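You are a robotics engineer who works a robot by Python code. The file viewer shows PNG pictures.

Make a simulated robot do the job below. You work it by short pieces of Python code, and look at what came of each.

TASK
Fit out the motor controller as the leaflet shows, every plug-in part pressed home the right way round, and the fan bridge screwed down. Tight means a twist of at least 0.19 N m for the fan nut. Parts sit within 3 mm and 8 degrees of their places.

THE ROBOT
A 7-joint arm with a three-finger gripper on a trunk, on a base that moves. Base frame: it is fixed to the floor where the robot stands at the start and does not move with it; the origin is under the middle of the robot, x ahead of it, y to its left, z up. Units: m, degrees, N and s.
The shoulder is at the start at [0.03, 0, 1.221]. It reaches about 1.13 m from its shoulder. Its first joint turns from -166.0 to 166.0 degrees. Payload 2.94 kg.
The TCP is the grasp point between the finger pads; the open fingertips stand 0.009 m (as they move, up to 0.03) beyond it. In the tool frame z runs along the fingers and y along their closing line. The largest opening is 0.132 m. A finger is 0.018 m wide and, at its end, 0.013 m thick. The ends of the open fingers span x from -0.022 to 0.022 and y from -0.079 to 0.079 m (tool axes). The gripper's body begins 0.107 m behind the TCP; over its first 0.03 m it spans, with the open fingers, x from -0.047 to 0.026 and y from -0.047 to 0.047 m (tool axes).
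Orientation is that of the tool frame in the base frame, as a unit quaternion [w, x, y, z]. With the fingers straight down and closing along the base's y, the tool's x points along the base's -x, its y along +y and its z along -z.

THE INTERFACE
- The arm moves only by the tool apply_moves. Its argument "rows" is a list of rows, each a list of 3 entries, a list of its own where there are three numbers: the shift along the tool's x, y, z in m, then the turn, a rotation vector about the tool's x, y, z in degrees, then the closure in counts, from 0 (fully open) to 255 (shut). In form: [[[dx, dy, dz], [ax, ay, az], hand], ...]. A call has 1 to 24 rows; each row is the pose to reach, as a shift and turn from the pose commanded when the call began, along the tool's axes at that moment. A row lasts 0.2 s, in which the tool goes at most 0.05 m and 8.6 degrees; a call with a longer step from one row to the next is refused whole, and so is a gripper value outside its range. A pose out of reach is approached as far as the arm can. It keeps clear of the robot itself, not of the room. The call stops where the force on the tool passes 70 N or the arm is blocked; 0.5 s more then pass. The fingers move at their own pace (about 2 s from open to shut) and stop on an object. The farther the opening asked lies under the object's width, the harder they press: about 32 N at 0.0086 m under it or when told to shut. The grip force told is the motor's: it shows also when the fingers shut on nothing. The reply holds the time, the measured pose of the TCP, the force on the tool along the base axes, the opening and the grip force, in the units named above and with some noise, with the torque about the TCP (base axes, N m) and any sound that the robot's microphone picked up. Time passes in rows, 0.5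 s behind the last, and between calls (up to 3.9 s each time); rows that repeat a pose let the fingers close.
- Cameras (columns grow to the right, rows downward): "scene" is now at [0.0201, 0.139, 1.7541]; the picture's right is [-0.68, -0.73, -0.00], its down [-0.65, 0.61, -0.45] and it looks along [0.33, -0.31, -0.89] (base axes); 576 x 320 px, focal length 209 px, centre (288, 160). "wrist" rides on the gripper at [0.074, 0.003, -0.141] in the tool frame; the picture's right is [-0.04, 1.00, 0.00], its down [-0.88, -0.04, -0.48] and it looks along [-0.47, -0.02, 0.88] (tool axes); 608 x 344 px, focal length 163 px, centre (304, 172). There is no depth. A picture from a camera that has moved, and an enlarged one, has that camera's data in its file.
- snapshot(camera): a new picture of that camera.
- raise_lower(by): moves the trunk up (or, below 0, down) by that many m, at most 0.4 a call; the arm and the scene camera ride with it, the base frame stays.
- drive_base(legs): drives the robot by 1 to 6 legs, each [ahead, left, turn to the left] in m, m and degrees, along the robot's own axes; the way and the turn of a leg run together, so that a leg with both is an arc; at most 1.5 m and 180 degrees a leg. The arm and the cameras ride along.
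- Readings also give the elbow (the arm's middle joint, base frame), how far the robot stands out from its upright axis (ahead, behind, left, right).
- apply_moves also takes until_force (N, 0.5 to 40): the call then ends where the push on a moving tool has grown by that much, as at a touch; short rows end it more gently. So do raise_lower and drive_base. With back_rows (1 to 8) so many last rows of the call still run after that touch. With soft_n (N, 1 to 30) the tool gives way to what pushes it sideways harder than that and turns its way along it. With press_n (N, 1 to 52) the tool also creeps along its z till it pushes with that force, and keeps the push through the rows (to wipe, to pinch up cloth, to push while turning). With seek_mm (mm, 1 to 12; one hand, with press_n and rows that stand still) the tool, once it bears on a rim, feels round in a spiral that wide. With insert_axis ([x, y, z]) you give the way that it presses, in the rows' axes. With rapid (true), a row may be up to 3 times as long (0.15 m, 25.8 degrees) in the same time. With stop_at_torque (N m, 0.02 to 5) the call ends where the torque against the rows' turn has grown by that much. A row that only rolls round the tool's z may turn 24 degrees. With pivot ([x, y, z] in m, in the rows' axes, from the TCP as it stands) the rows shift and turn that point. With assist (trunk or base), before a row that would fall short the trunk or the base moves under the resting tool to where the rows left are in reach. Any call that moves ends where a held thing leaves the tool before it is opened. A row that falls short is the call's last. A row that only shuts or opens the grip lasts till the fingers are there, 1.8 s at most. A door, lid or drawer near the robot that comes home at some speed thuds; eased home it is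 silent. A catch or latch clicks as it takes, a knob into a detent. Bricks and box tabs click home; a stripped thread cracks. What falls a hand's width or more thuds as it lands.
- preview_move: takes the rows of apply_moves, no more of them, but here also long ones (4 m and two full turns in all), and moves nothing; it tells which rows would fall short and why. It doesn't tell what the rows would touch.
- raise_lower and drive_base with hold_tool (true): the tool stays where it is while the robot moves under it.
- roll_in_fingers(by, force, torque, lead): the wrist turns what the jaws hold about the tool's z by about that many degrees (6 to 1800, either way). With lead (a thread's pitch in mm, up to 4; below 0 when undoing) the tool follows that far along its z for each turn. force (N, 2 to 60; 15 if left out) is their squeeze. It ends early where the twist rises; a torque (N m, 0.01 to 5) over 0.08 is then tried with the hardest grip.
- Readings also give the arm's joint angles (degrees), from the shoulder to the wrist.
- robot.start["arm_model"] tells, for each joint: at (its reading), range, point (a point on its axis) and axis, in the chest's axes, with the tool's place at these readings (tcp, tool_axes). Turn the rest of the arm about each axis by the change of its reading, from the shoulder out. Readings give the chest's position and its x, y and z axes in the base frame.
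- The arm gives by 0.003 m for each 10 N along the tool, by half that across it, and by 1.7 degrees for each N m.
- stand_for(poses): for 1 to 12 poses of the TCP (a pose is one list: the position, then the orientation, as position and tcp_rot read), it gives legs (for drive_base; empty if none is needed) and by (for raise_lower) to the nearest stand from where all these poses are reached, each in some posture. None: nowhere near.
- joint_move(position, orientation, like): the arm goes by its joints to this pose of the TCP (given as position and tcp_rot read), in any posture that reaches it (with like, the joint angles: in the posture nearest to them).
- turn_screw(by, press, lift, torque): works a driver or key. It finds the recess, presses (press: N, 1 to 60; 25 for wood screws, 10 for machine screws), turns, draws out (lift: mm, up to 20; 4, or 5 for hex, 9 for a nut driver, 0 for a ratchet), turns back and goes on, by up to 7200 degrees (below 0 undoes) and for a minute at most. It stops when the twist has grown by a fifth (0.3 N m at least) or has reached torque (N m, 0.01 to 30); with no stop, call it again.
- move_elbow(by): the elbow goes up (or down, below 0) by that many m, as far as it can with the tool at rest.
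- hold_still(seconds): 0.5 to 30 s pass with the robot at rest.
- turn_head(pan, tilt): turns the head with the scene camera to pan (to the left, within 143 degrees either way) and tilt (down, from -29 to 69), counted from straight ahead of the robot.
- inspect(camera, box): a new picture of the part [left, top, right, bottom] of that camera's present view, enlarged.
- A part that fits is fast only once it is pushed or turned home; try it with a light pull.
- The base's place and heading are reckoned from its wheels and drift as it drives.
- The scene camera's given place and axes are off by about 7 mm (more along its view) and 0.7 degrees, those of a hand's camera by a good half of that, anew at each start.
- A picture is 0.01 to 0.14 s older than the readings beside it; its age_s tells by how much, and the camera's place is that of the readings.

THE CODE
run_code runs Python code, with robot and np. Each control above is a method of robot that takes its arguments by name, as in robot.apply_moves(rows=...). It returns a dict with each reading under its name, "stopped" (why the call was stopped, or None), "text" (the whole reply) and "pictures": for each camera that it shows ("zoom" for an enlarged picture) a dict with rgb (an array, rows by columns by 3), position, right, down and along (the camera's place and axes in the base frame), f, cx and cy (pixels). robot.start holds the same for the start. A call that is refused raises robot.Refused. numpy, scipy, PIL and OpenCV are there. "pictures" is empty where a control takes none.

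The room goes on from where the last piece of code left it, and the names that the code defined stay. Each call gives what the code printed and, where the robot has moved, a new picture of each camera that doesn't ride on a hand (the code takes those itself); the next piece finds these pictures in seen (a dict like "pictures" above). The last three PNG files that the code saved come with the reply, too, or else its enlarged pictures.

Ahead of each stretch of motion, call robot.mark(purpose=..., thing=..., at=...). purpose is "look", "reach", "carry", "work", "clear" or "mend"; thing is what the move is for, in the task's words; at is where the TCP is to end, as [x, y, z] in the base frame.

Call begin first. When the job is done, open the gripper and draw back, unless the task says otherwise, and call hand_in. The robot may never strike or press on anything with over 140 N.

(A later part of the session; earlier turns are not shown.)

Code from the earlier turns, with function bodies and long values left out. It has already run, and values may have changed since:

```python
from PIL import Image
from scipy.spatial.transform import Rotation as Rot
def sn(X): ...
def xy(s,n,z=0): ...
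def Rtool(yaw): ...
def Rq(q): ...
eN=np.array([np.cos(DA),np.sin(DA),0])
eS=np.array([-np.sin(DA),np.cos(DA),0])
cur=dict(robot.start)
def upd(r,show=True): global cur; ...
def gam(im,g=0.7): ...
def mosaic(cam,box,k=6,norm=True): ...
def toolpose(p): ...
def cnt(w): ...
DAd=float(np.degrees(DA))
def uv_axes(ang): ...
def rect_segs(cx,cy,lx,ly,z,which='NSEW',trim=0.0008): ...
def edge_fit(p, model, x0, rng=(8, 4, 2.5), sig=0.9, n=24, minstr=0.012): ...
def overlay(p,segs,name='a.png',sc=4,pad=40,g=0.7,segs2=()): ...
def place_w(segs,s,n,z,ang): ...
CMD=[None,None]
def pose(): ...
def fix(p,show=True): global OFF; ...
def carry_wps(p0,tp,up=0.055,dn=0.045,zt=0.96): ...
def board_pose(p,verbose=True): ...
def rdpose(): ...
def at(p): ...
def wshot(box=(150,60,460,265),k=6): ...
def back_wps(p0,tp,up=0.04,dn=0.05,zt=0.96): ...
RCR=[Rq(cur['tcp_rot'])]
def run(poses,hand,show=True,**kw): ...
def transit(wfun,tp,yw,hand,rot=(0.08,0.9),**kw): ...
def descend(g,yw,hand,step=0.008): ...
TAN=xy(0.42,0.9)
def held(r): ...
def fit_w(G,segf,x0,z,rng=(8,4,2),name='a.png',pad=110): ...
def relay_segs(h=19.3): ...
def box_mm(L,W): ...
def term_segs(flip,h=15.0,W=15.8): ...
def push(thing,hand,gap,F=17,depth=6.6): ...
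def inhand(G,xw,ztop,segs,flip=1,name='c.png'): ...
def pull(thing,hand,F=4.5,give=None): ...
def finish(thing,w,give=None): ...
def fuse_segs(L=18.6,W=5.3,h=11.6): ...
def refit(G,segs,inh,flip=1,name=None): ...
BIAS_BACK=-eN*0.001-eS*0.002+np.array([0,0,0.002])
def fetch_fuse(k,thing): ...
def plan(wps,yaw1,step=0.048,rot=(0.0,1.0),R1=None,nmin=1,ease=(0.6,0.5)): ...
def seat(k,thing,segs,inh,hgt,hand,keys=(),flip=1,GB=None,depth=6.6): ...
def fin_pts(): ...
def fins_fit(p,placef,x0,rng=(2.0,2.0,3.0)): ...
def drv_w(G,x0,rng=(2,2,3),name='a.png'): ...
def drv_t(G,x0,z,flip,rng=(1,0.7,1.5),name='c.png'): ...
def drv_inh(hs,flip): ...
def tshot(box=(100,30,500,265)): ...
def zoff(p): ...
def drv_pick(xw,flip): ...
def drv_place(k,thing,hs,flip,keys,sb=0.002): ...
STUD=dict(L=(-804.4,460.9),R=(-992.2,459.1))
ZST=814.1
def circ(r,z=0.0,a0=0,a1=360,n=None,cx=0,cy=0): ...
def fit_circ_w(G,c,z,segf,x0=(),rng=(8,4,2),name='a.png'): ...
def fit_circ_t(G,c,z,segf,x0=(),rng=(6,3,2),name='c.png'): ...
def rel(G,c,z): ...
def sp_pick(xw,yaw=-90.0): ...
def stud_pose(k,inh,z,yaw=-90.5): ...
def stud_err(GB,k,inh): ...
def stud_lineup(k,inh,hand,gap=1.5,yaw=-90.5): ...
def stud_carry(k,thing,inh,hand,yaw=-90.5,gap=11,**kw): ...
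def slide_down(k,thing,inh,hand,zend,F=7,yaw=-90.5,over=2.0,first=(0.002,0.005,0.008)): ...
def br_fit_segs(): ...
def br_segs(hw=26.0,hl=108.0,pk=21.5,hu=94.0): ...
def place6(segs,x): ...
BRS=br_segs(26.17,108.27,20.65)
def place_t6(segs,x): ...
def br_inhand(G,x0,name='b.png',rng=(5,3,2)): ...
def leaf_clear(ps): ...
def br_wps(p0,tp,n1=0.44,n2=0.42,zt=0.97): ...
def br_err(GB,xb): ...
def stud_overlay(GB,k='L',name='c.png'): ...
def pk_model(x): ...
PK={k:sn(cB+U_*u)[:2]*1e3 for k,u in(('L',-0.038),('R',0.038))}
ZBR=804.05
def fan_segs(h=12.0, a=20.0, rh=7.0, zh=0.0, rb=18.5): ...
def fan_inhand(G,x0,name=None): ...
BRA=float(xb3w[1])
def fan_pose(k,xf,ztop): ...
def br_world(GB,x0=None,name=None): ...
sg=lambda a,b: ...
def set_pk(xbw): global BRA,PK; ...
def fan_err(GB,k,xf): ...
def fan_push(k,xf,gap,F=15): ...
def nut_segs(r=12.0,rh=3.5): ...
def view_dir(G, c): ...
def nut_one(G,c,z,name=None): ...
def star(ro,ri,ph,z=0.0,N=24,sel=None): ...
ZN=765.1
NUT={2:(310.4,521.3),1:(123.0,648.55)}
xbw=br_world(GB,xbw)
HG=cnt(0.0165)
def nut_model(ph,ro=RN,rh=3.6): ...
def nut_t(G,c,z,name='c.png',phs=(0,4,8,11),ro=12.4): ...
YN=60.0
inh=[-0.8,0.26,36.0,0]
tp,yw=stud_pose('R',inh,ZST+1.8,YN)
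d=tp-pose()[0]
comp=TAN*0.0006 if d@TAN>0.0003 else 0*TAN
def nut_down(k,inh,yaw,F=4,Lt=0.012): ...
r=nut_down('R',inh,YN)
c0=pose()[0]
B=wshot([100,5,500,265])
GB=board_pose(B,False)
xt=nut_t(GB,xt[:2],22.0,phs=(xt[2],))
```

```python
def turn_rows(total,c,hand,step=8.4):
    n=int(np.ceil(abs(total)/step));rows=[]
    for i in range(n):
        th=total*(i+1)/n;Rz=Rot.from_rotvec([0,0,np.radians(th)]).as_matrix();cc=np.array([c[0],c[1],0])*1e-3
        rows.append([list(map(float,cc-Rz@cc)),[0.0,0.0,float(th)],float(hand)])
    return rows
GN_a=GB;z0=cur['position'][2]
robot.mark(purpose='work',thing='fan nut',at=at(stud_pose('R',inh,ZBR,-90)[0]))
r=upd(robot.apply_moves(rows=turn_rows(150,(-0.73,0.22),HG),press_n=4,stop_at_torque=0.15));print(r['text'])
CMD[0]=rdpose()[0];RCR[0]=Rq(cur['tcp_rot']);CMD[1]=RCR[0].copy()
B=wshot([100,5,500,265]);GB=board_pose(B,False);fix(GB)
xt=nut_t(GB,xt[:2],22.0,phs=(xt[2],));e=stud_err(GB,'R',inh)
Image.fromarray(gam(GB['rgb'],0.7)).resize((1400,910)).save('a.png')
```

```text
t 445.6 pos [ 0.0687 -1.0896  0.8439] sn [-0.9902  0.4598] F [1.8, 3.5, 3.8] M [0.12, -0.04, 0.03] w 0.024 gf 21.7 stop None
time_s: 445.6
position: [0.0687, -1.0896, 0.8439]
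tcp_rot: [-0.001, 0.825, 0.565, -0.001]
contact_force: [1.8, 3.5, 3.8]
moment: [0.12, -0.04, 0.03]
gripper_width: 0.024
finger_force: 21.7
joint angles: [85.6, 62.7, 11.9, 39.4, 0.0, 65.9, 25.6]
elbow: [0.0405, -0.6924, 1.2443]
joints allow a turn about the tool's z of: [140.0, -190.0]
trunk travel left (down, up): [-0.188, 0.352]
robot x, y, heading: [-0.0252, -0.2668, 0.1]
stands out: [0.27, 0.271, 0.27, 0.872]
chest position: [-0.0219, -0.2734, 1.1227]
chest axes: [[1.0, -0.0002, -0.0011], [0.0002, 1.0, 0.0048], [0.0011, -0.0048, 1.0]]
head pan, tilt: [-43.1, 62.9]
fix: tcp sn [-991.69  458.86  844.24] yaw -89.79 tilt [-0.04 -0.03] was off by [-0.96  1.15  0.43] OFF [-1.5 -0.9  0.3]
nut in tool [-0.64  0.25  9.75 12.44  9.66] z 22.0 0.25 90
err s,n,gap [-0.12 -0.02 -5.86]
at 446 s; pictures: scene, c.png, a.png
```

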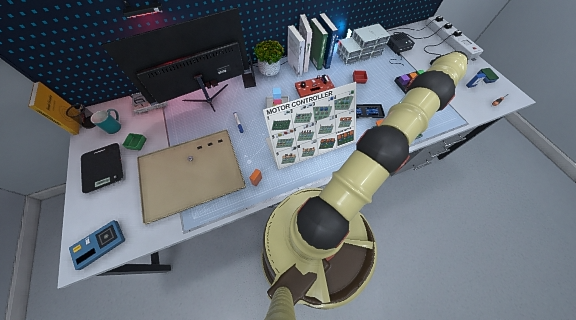

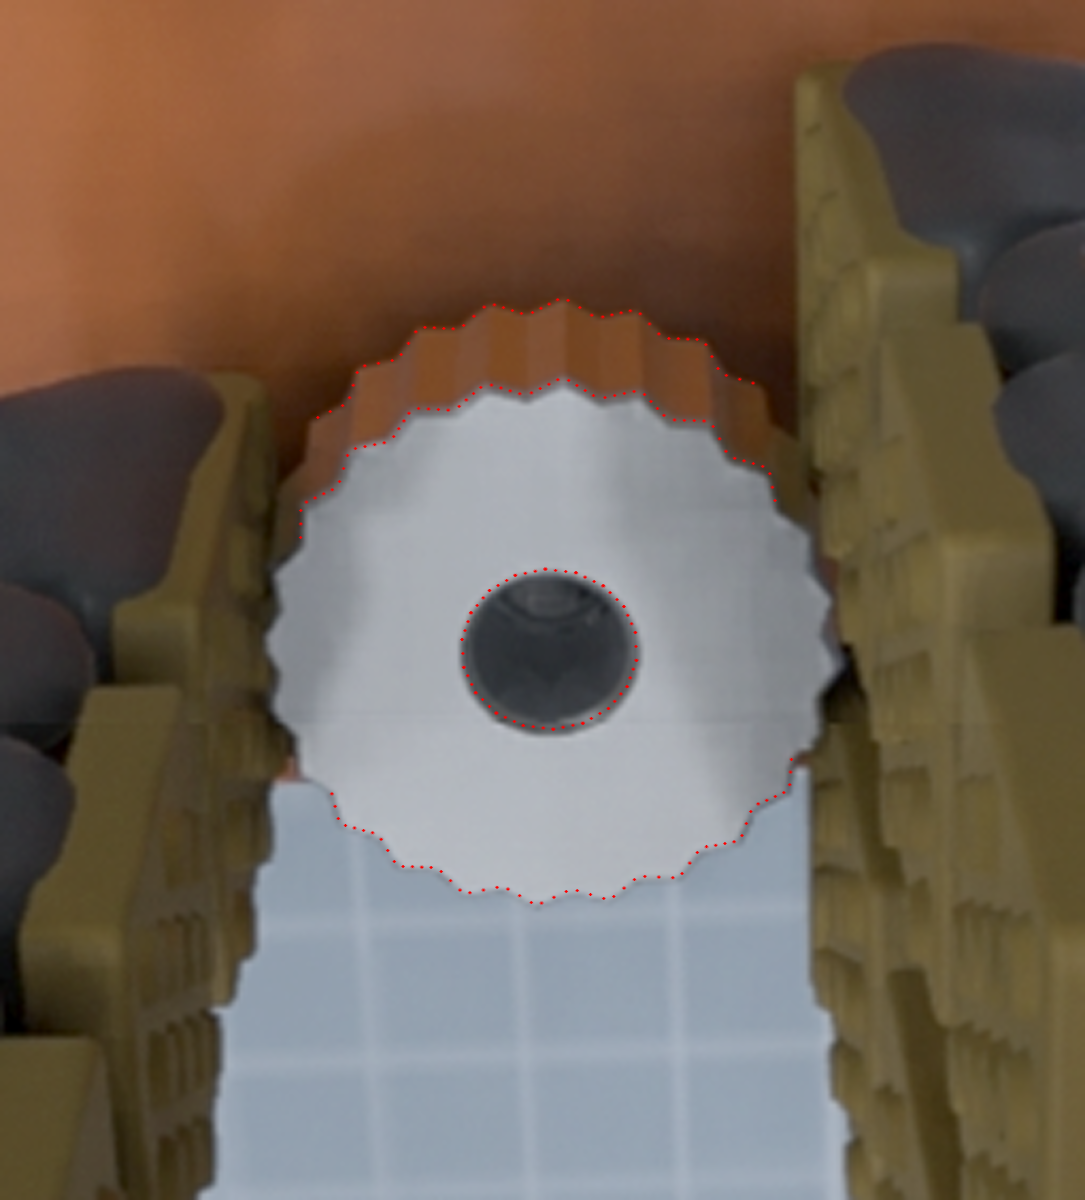

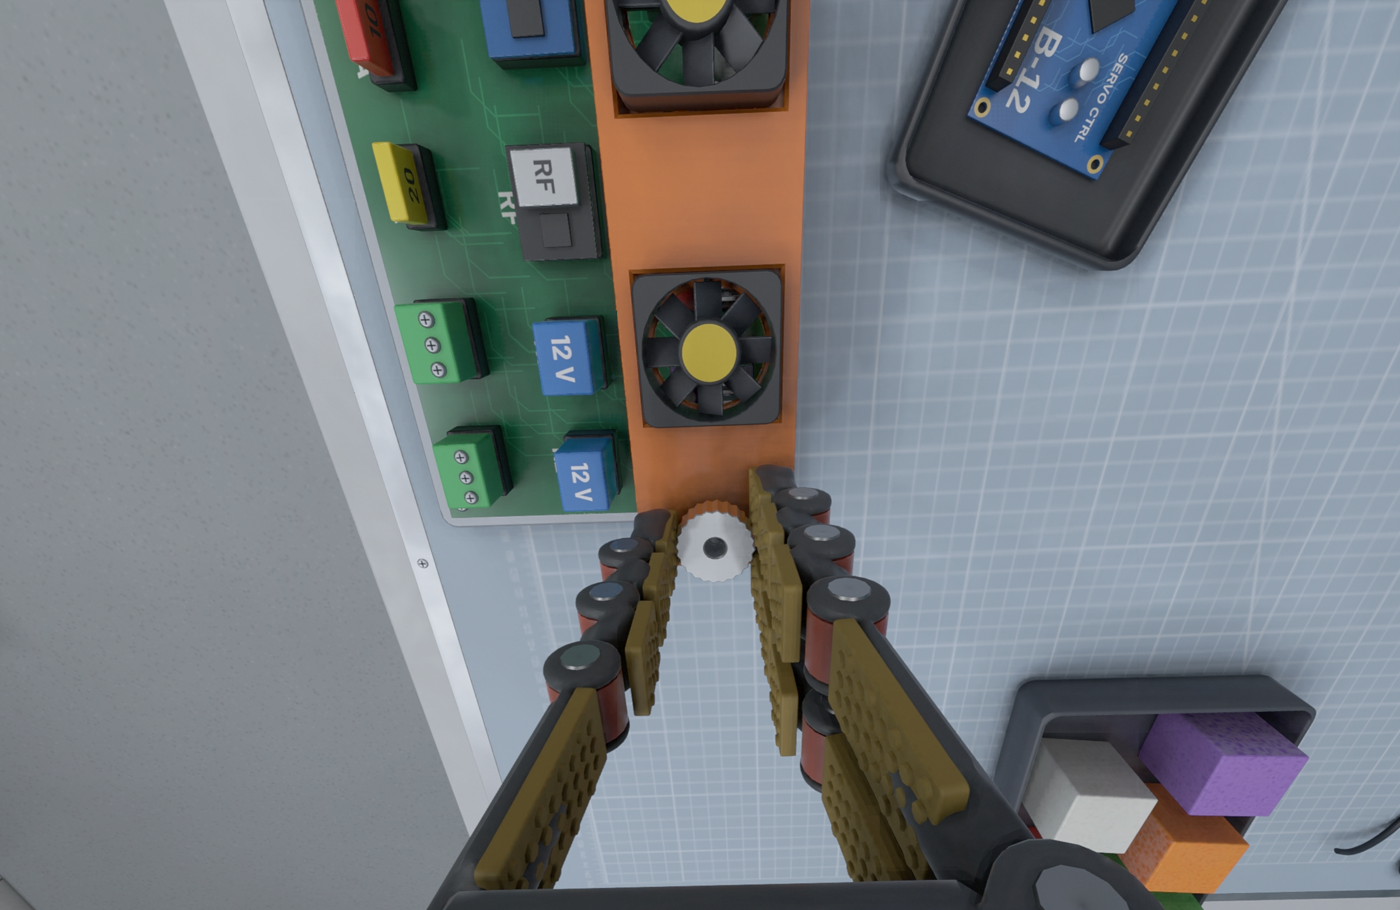

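```python
robot.mark(purpose='work',thing='fan nut',at=at(stud_pose('R',inh,ZBR,-90)[0]))
r=upd(robot.roll_in_fingers(by=360,force=15,torque=0.28,lead=1.0));print(r['text'])
CMD[0]=rdpose()[0];RCR[0]=Rq(cur['tcp_rot']);CMD[1]=RCR[0].copy()
B=wshot([100,5,500,265]);GB=board_pose(B,False);fix(GB)
Image.fromarray(gam(GB['rgb'],0.7)).resize((1400,910)).save('a.png')
def nut_h(GB,k,z0,name='c.png'):
    # nut on its stud: fit the height of its top (axis fixed on the stud), and a side shift
    vd=view_dir(GB,STUD[k]);best=None;U,V=uv_axes(vd);side=sn(V)[:2]
    for ph in (0,4,8,11):
        f=lambda x:place_w(star(12.5,11.7,x[1],sel=(vd+180,60))+star(12.5,11.7,x[1],z=-10,sel=(vd,50)),STUD[k][0]+side[0]*x[2],STUD[k][1]+side[1]*x[2],x[0],0)
        x,m,n=edge_fit(GB,f,[z0,ph,0],rng=(5,3,2),minstr=0.006)
        if best is None or m<best[1]: best=(x,m,n,f)
    x,m,n,f=best;print('nut top z %.2f  underside over bridge %.2f  phase %.1f side %.2f'%(x[0],x[0]-14-ZBR,x[1]%15,x[2]),round(m,2),n)
    if name: overlay(GB,f(x),name,pad=70,sc=6)
    return x
xh=nut_h(GB,'R',821.2)
```

```text
t 471.0 pos [ 0.0686 -1.0909  0.8425] sn [-0.9915  0.4602] F [0.0, -0.4, 0.1] M [-0.02, 0.0, -0.03] w 0.0357 gf 0.2 stop None
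time_s: 471.0
position: [0.0686, -1.0909, 0.8425]
tcp_rot: [-0.003, 0.829, 0.56, -0.003]
contact_force: [0.0, -0.4, 0.1]
mean force: [-0.01, -0.04, -0.46]
moment: [-0.02, 0.0, -0.03]
gripper_width: 0.0357
finger_force: 0.2
joint angles: [85.6, 63.2, 10.8, 40.1, -0.4, 65.7, 26.5]
elbow: [0.0385, -0.6911, 1.2463]
trunk travel left (down, up): [-0.188, 0.352]
robot x, y, heading: [-0.0251, -0.2668, 0.1]
stands out: [0.27, 0.271, 0.27, 0.873]
chest position: [-0.0217, -0.2744, 1.1245]
chest axes: [[1.0, -0.0002, -0.001], [0.0002, 1.0, 0.0059], [0.001, -0.0059, 1.0]]
head pan, tilt: [-43.1, 62.9]
fingers rolled: 360.0
strokes: 4
fix: tcp sn [-992.91  458.98  842.3 ] yaw -90.51 tilt [-0.1  -0.32] was off by [-0.93  0.9  -0.11] OFF [-1.4 -1.2 -0.2]
nut top z 821.04  underside over bridge 2.99  phase 10.5 side 0.03 0.4 87
at 471 s; pictures: scene, a.png, c.png
```

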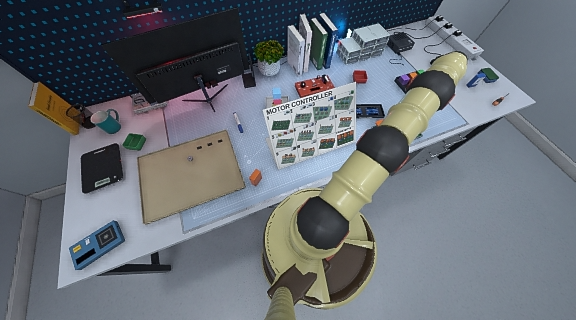

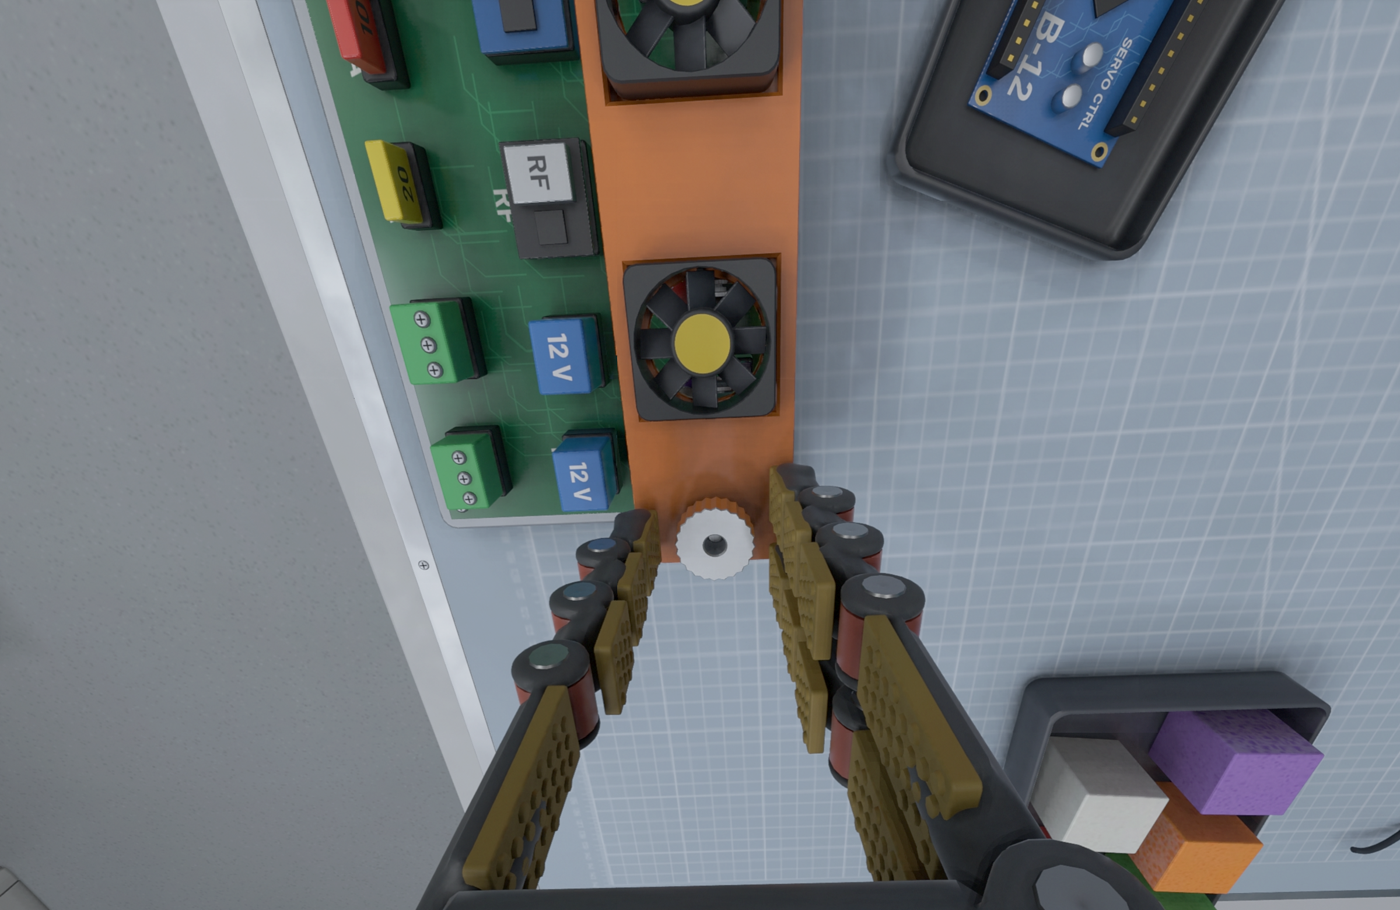

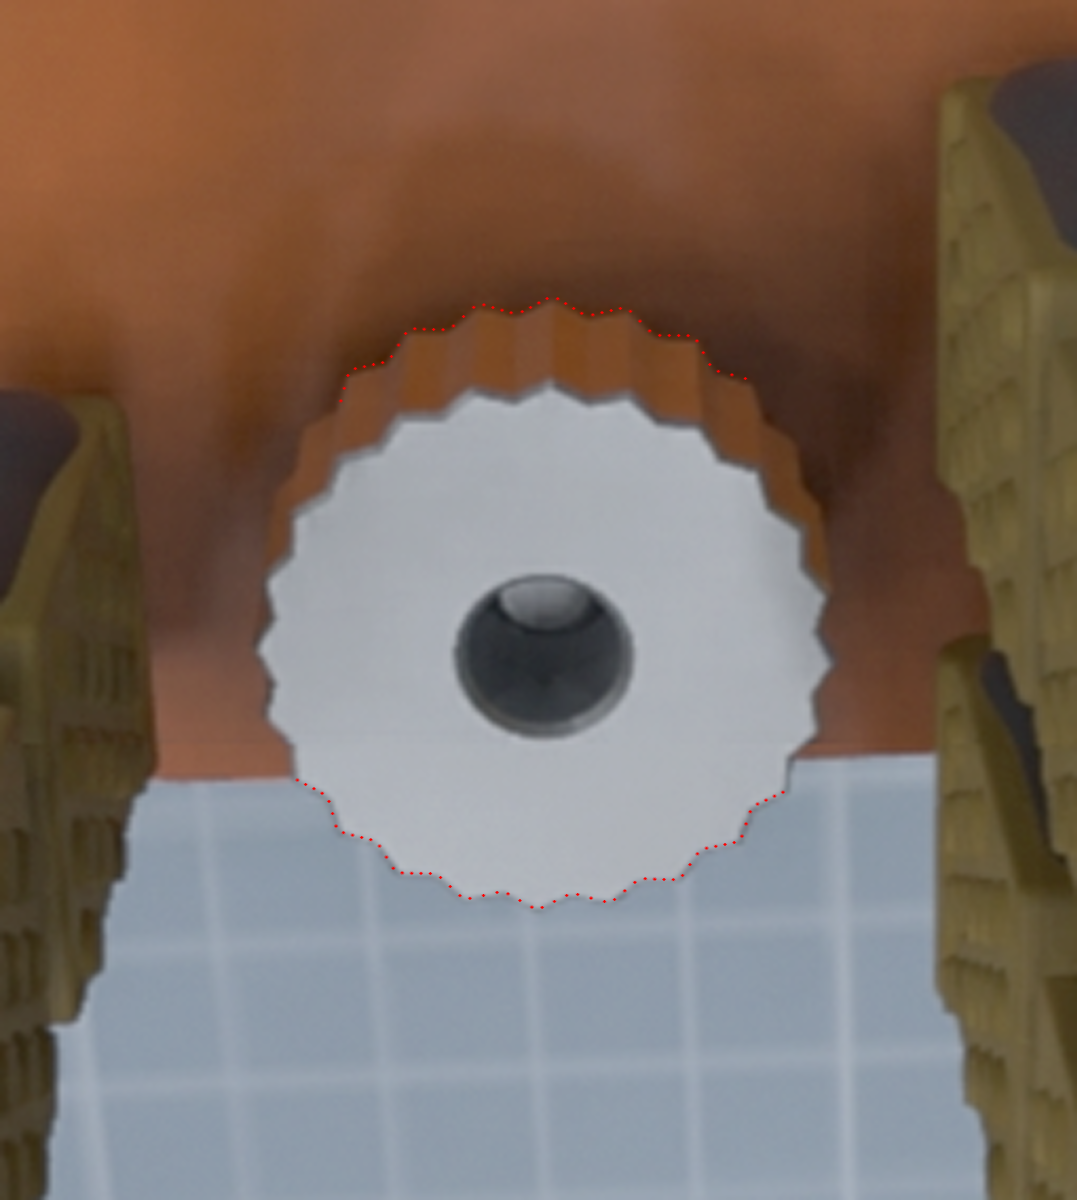

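```python
print(fit_w(GB,lambda:rect_segs(0,0,0.04,0.04,0,'NSE',trim=0.005)+circ(7.68,-0.25),[*PK['R'],BRA],ZBR+10.1,rng=(5,3,2),name=None),PK['R'])
robot.mark(purpose='work',thing='fan nut',at=at(stud_pose('R',inh,ZBR,-90)[0]))
r=upd(robot.roll_in_fingers(by=1440,force=15,torque=0.28,lead=1.0));print(r['text'])
CMD[0]=rdpose()[0];RCR[0]=Rq(cur['tcp_rot']);CMD[1]=RCR[0].copy()
B=wshot([100,5,500,265]);GB=board_pose(B,False);fix(GB)
Image.fromarray(gam(GB['rgb'],0.7)).resize((1400,910)).save('a.png')
xh=nut_h(GB,'R',818.1)
```

```text
fit [-936.67  460.     -0.45] 0.4 74
[-936.6702  459.9983   -0.454 ] [-937.1133  459.6784]
t 546.2 pos [ 0.0712 -1.0908  0.8397] sn [-0.9904  0.4626] F [0.2, 0.1, -0.3] M [0.0, -0.01, -0.01] w 0.036 gf 0.0 stop None
time_s: 546.2
position: [0.0712, -1.0908, 0.8397]
tcp_rot: [-0.01, 0.824, 0.566, -0.006]
contact_force: [0.2, 0.1, -0.3]
mean force: [0.15, 0.66, -0.11]
moment: [0.0, -0.01, -0.01]
gripper_width: 0.036
finger_force: 0.0
joint angles: [85.2, 64.1, 9.8, 40.2, -1.2, 66.3, 26.4]
elbow: [0.0411, -0.6912, 1.247]
trunk travel left (down, up): [-0.188, 0.352]
robot x, y, heading: [-0.0252, -0.2668, 0.1]
stands out: [0.27, 0.271, 0.27, 0.875]
chest position: [-0.0217, -0.2744, 1.1245]
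chest axes: [[1.0, -0.0002, -0.0011], [0.0002, 1.0, 0.0059], [0.0011, -0.0059, 1.0]]
head pan, tilt: [-43.1, 62.9]
fingers rolled: 1001.0
strokes: 9
fix: tcp sn [-991.75  459.24  839.68] yaw -89.76 tilt [ 0.05 -1.27] was off by [-0.81 -1.22  0.07] OFF [-1.3 -3.3 -0. ]
nut top z 818.49  underside over bridge 0.44  phase 14.8 side 0.06 0.43 87
at 546 s; pictures: scene, a.png, c.png
```

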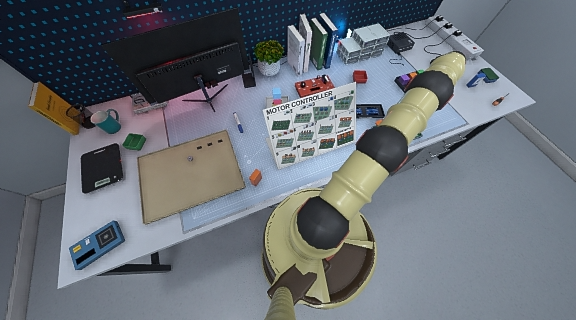

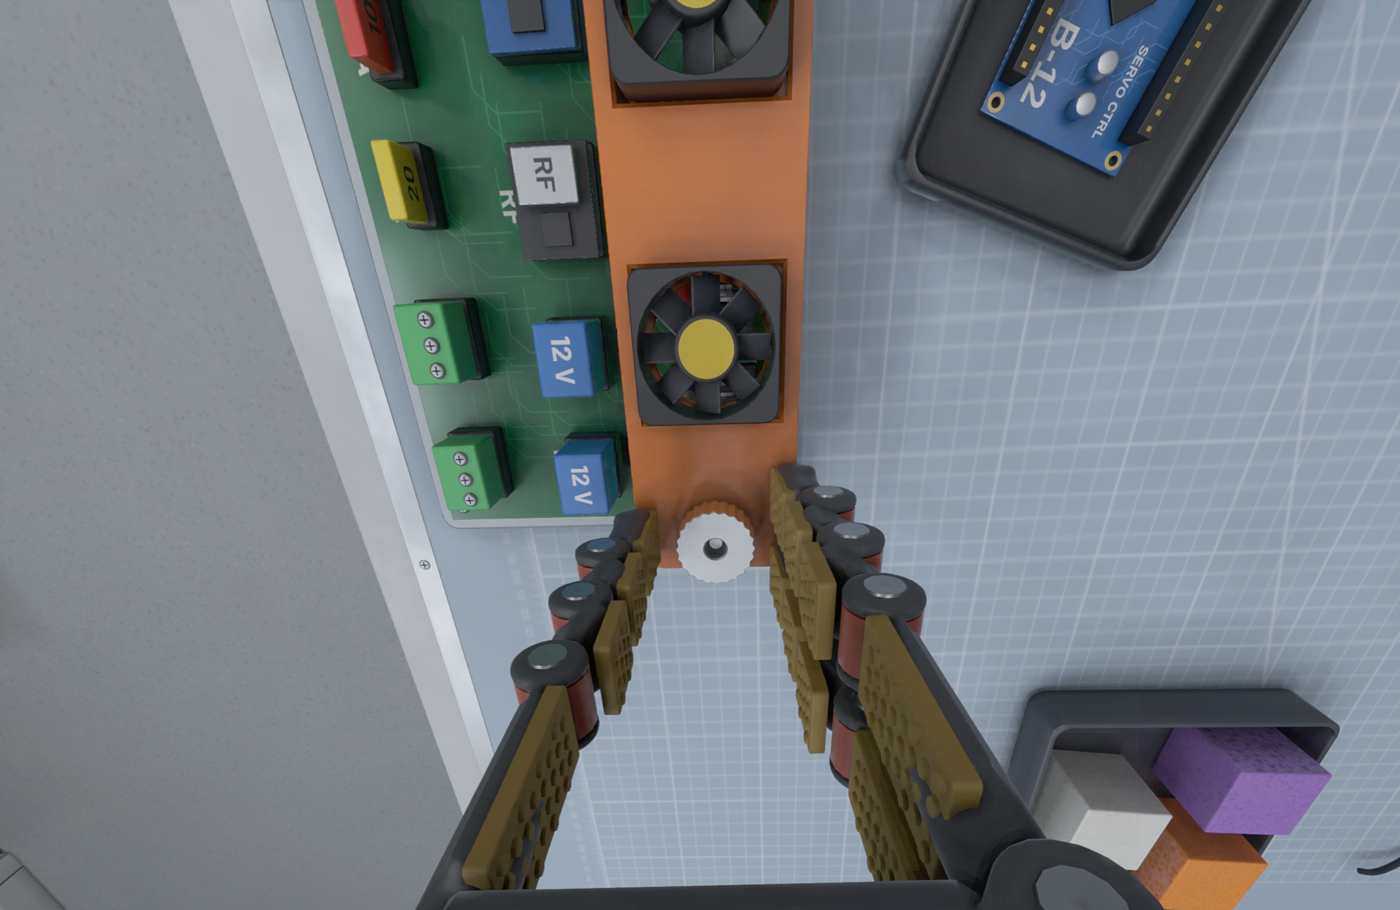

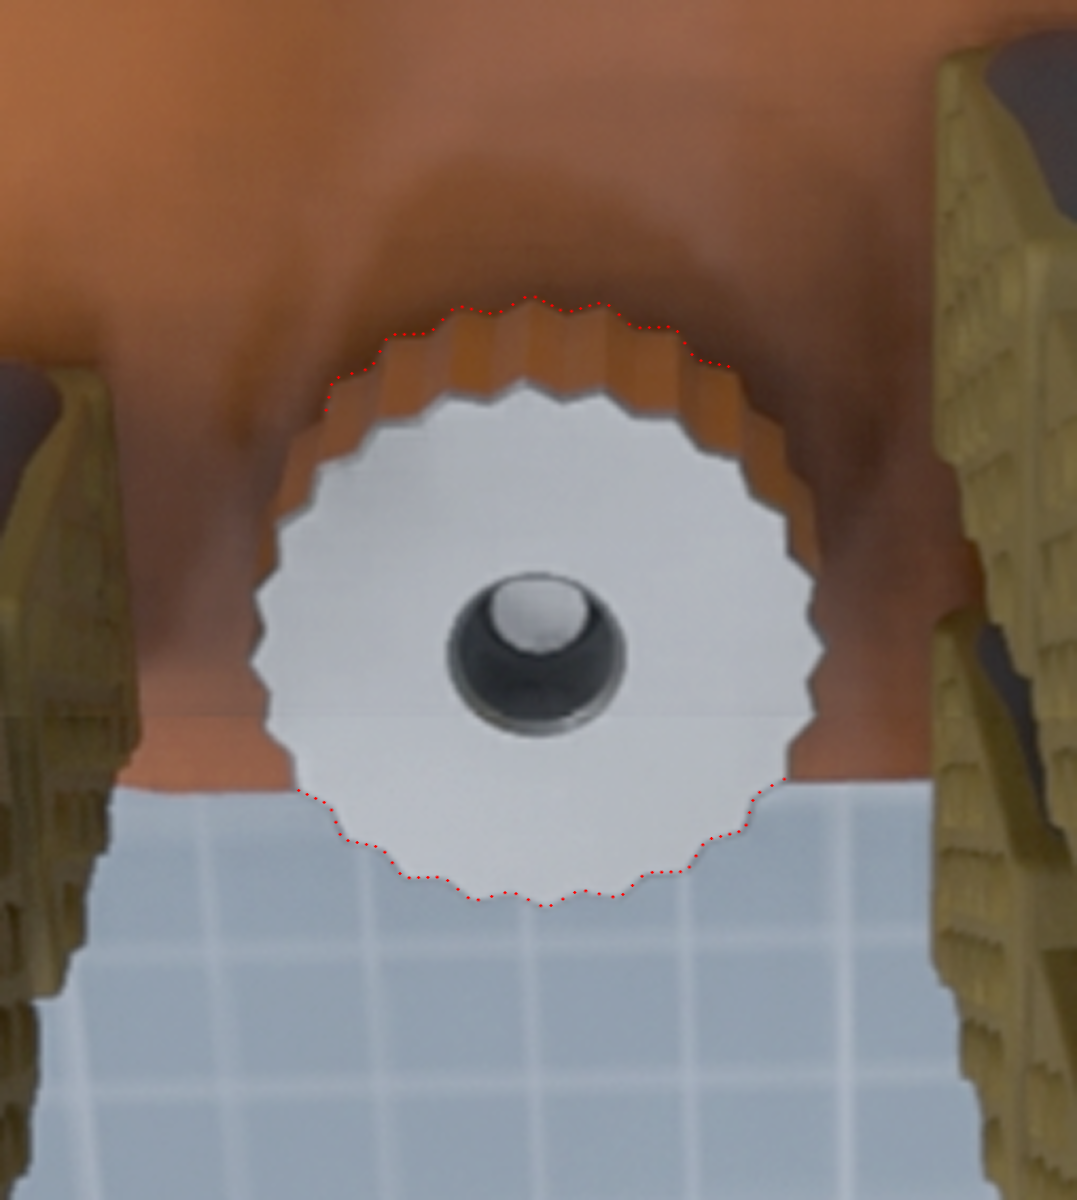

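```python
robot.mark(purpose='work',thing='fan nut',at=at(stud_pose('R',inh,ZBR,-90)[0]))
r=upd(robot.roll_in_fingers(by=480,force=15,torque=0.28,lead=1.0));print(r['text'])
CMD[0]=rdpose()[0];RCR[0]=Rq(cur['tcp_rot']);CMD[1]=RCR[0].copy()
B=wshot([100,5,500,265]);GB=board_pose(B,False);fix(GB)
Image.fromarray(gam(GB['rgb'],0.7)).resize((1400,910)).save('a.png')
xh=nut_h(GB,'R',818.1)
```

```text
t 560.0 pos [ 0.0711 -1.0909  0.8401] sn [-0.9906  0.4625] F [-0.7, 0.6, 0.1] M [0.03, -0.01, -0.03] w 0.0353 gf 0.1 stop the twist at the wrist rose to the torque asked for
time_s: 560.0
position: [0.0711, -1.0909, 0.8401]
tcp_rot: [-0.005, 0.953, 0.304, -0.011]
contact_force: [-0.7, 0.6, 0.1]
mean force: [-0.12, -0.81, -0.01]
moment: [0.03, -0.01, -0.03]
gripper_width: 0.0353
finger_force: 0.1
joint angles: [85.2, 63.5, 10.2, 40.6, -1.4, 65.5, 60.1]
elbow: [0.0415, -0.6928, 1.2446]
trunk travel left (down, up): [-0.188, 0.352]
robot x, y, heading: [-0.0251, -0.2667, 0.1]
stands out: [0.27, 0.271, 0.27, 0.876]
chest position: [-0.0216, -0.2744, 1.1245]
chest axes: [[1.0, -0.0002, -0.0011], [0.0002, 1.0, 0.0059], [0.0011, -0.0059, 1.0]]
head pan, tilt: [-43.1, 62.9]
fingers rolled: 29.0
strokes: 2
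stopped: the twist at the wrist rose to the torque asked for
fix: tcp sn [-991.66  459.78  839.5 ] yaw -123.23 tilt [-0.42 -1.24] was off by [-0.59 -0.64 -0.51] OFF [-1.1 -2.7 -0.6]
nut top z 818.79  underside over bridge 0.74  phase 14.4 side 0.13 0.47 90
at 560 s; pictures: scene, a.png, c.png
```

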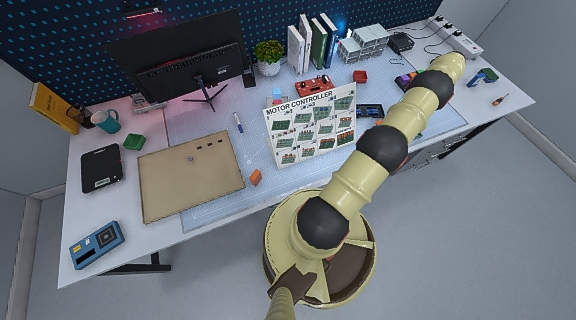

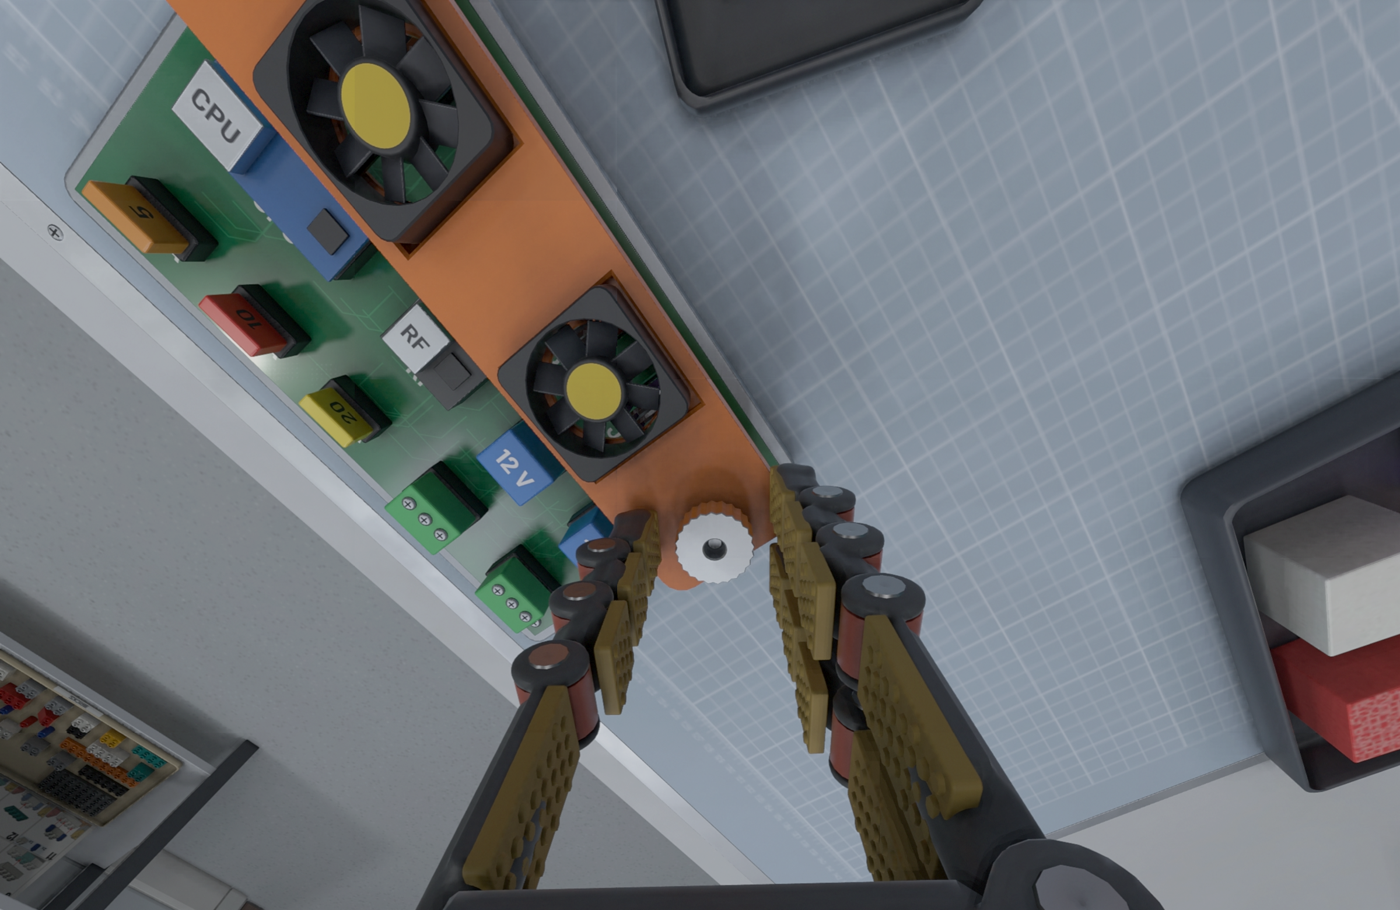

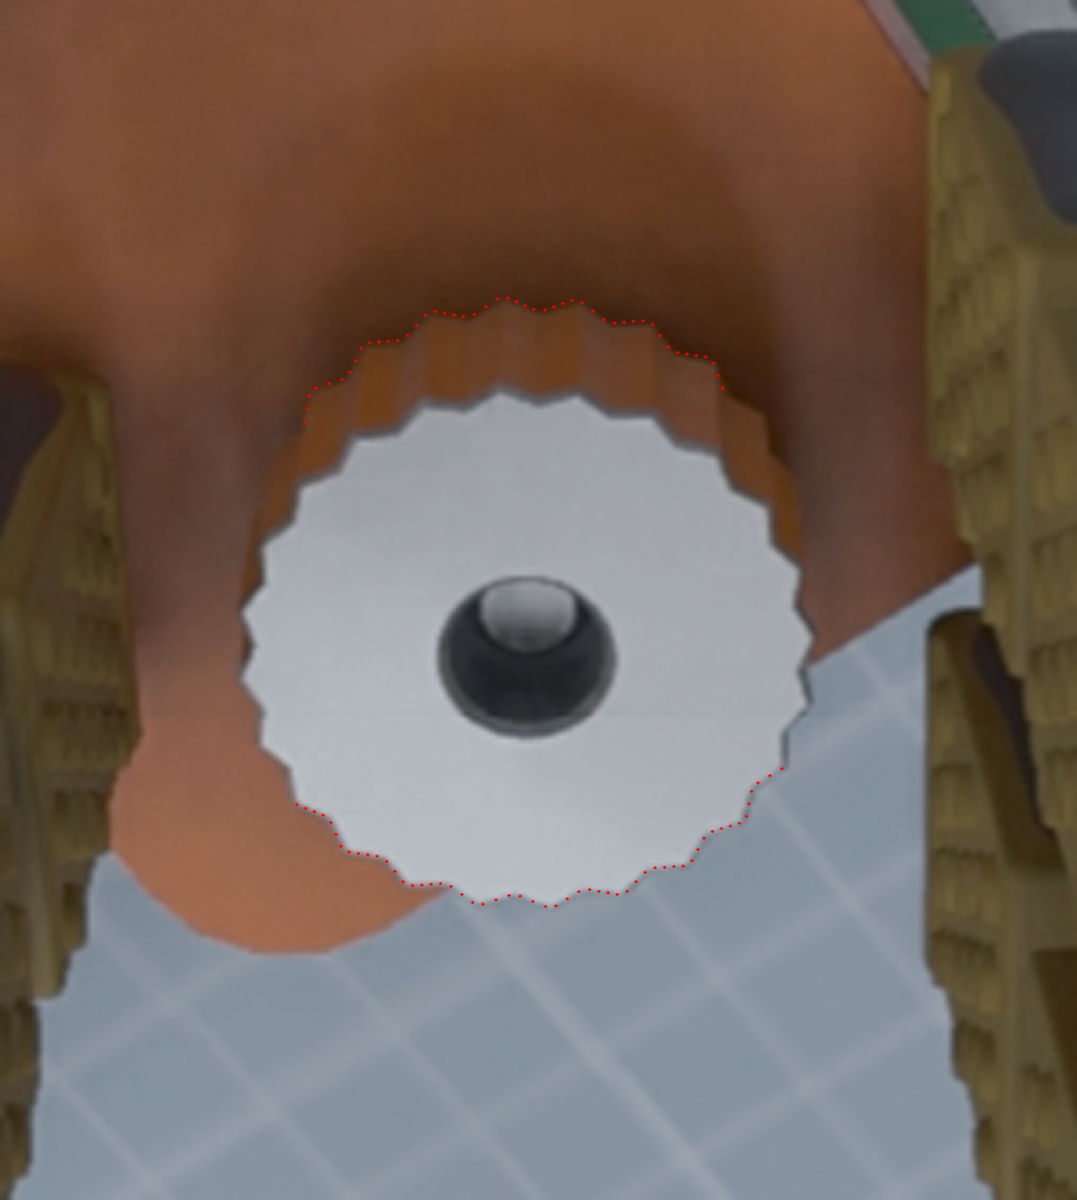

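```python
GNR=GB
def tip_depth(GB,k,name='c.png'):
    vd=view_dir(GB,STUD[k])
    f=lambda x:place_w(circ(2.0,a0=vd+60,a1=vd+300),x[0],x[1],ZST,0)+place_w(star(12.5,11.7,x[3],sel=(vd+180,60))+star(12.5,11.7,x[3],z=-10,sel=(vd,50)),x[0],x[1],x[2],0)
    x,m,n=edge_fit(GB,f,[*STUD[k],xh[0],xh[1]],rng=(3,2,2),minstr=0.006);print('axis',np.round(x[:2],2),'top over stud tip %.2f'%(x[2]-ZST),round(m,2),n)
    overlay(GB,f(x)+place_w(circ(3.8),x[0],x[1],x[2],0),name,pad=50,sc=6);return x
tip_depth(GB,'R')
# stud tip over the bridge's top, from the picture taken while the bridge was held on the spacers
print(ZST-804.15, 'expected top over tip', 14-(ZST-804.15))
```

```text
axis [-992.47  458.96] top over stud tip 4.43 0.26 122
9.950000000000045 expected top over tip 4.0499999999999545
at 560 s; pictures: c.png
```

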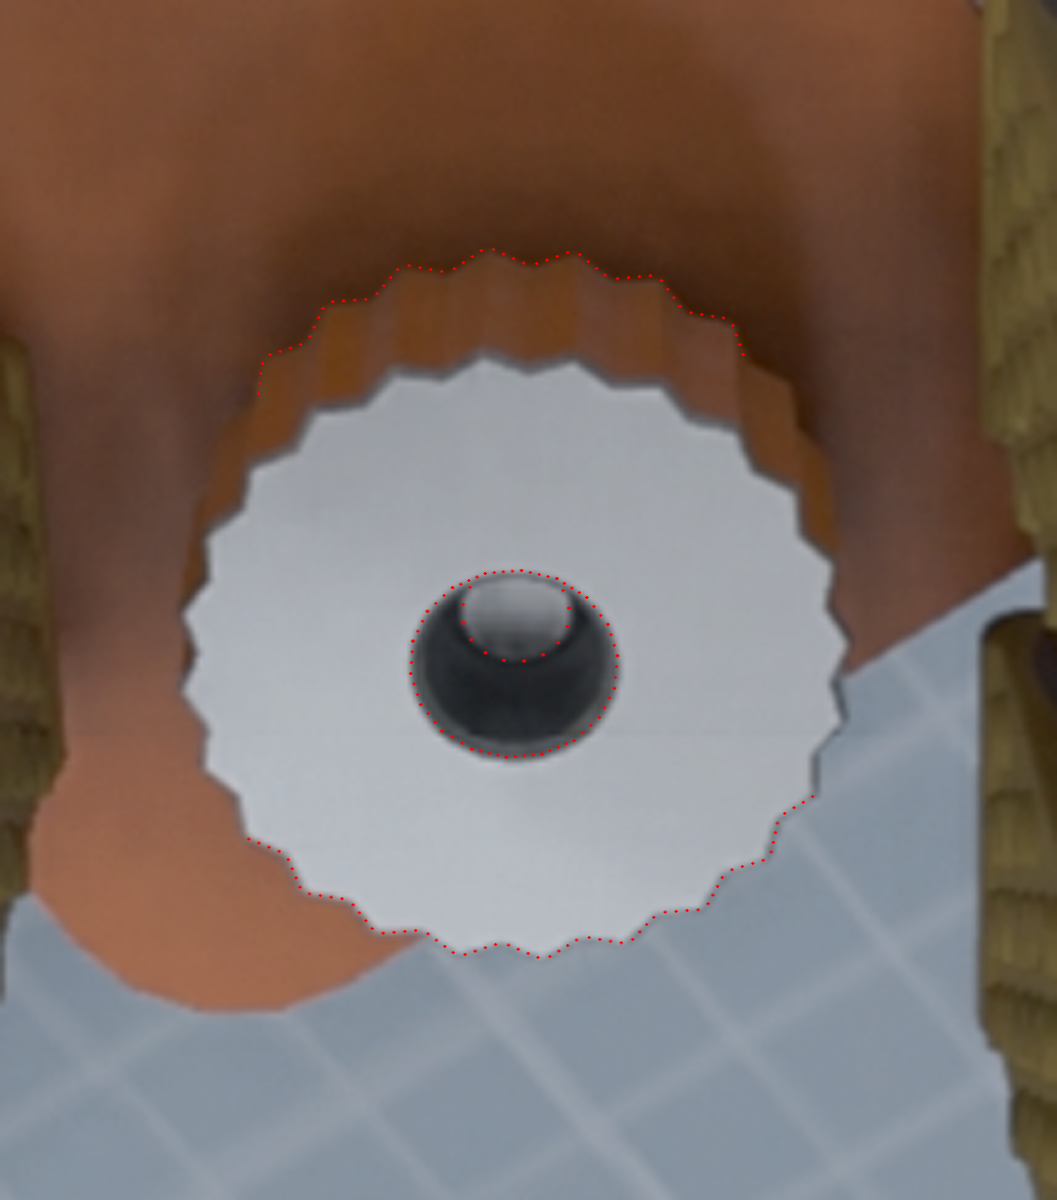

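```python
g=xy(NUT[1][0]*1e-3,NUT[1][1]*1e-3,0.7866);robot.mark(purpose='reach',thing='fan nut',at=at(g))
r=transit(back_wps,g+[0,0,0.030]+BIAS_BACK+eN*0.002,DAd+80,lambda n:[cnt(0.0353)]*5+[cnt(0.039)]*(n-5),up=0.05,rot=(0.1,0.92))
G=tshot((100,5,500,265));Image.fromarray(gam(G['rgb'],0.7)).resize((1400,910)).save('a.png')
def nut_w(G,c,z,name='b.png'):
    vd=view_dir(G,c);best=None
    for ph in (0,4,8,11):
        f=lambda x:place_w(star(x[3],x[3]-0.8,x[2],sel=(vd+180,70))+star(x[3],x[3]-0.8,x[2],z=-10,sel=(vd,50)),x[0],x[1],z,0)
        x,m,n=edge_fit(G,f,[c[0],c[1],ph,12.5],rng=(7,4,3,2),minstr=0.006)
        if best is None or m<best[1]: best=(x,m,n,f)
    x,m,n,f=best;print('nut',np.round(x,2),round(m,2),n)
    if name: overlay(G,f(x)+place_w(circ(3.8),x[0],x[1],z,0),name,pad=50,sc=6)
    return x
xn=nut_w(G,NUT[1],ZN)
S=mosaic('scene',[365,105,430,155]);Image.fromarray(S['rgb']).resize((1300,1000),Image.BICUBIC).save('c.png')
```

```text
t 563.9 pos [ 0.2853 -0.5138  0.9616] sn [-0.3751  0.4524] F [0.4, 0.3, -0.1] M [0.03, 0.01, -0.02] w 0.039 gf 0.0 stop None
t 568.3 pos [ 0.6474 -0.1217  0.8208] sn [0.1218 0.6474] F [-0.6, -0.2, 0.8] M [0.01, -0.02, -0.03] w 0.039 gf 0.1 stop None
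n 220 mad 0.099 dpos mm [-0.4021 -0.8592 -0.1963] drot(cam) deg [-0.1023  0.0389 -0.1204] sd [0.6123 1.0784 0.5807]
fix: tcp sn [119.72 650.57 820.7 ] yaw 79.99 tilt [0.13 0.37] was off by [-1.28  1.02  2.1 ] OFF [-2.1  3.2 -0.1]
nut [122.64 648.65   3.11  12.32] 0.25 96
at 568 s; pictures: scene, a.png, b.png, c.png
```

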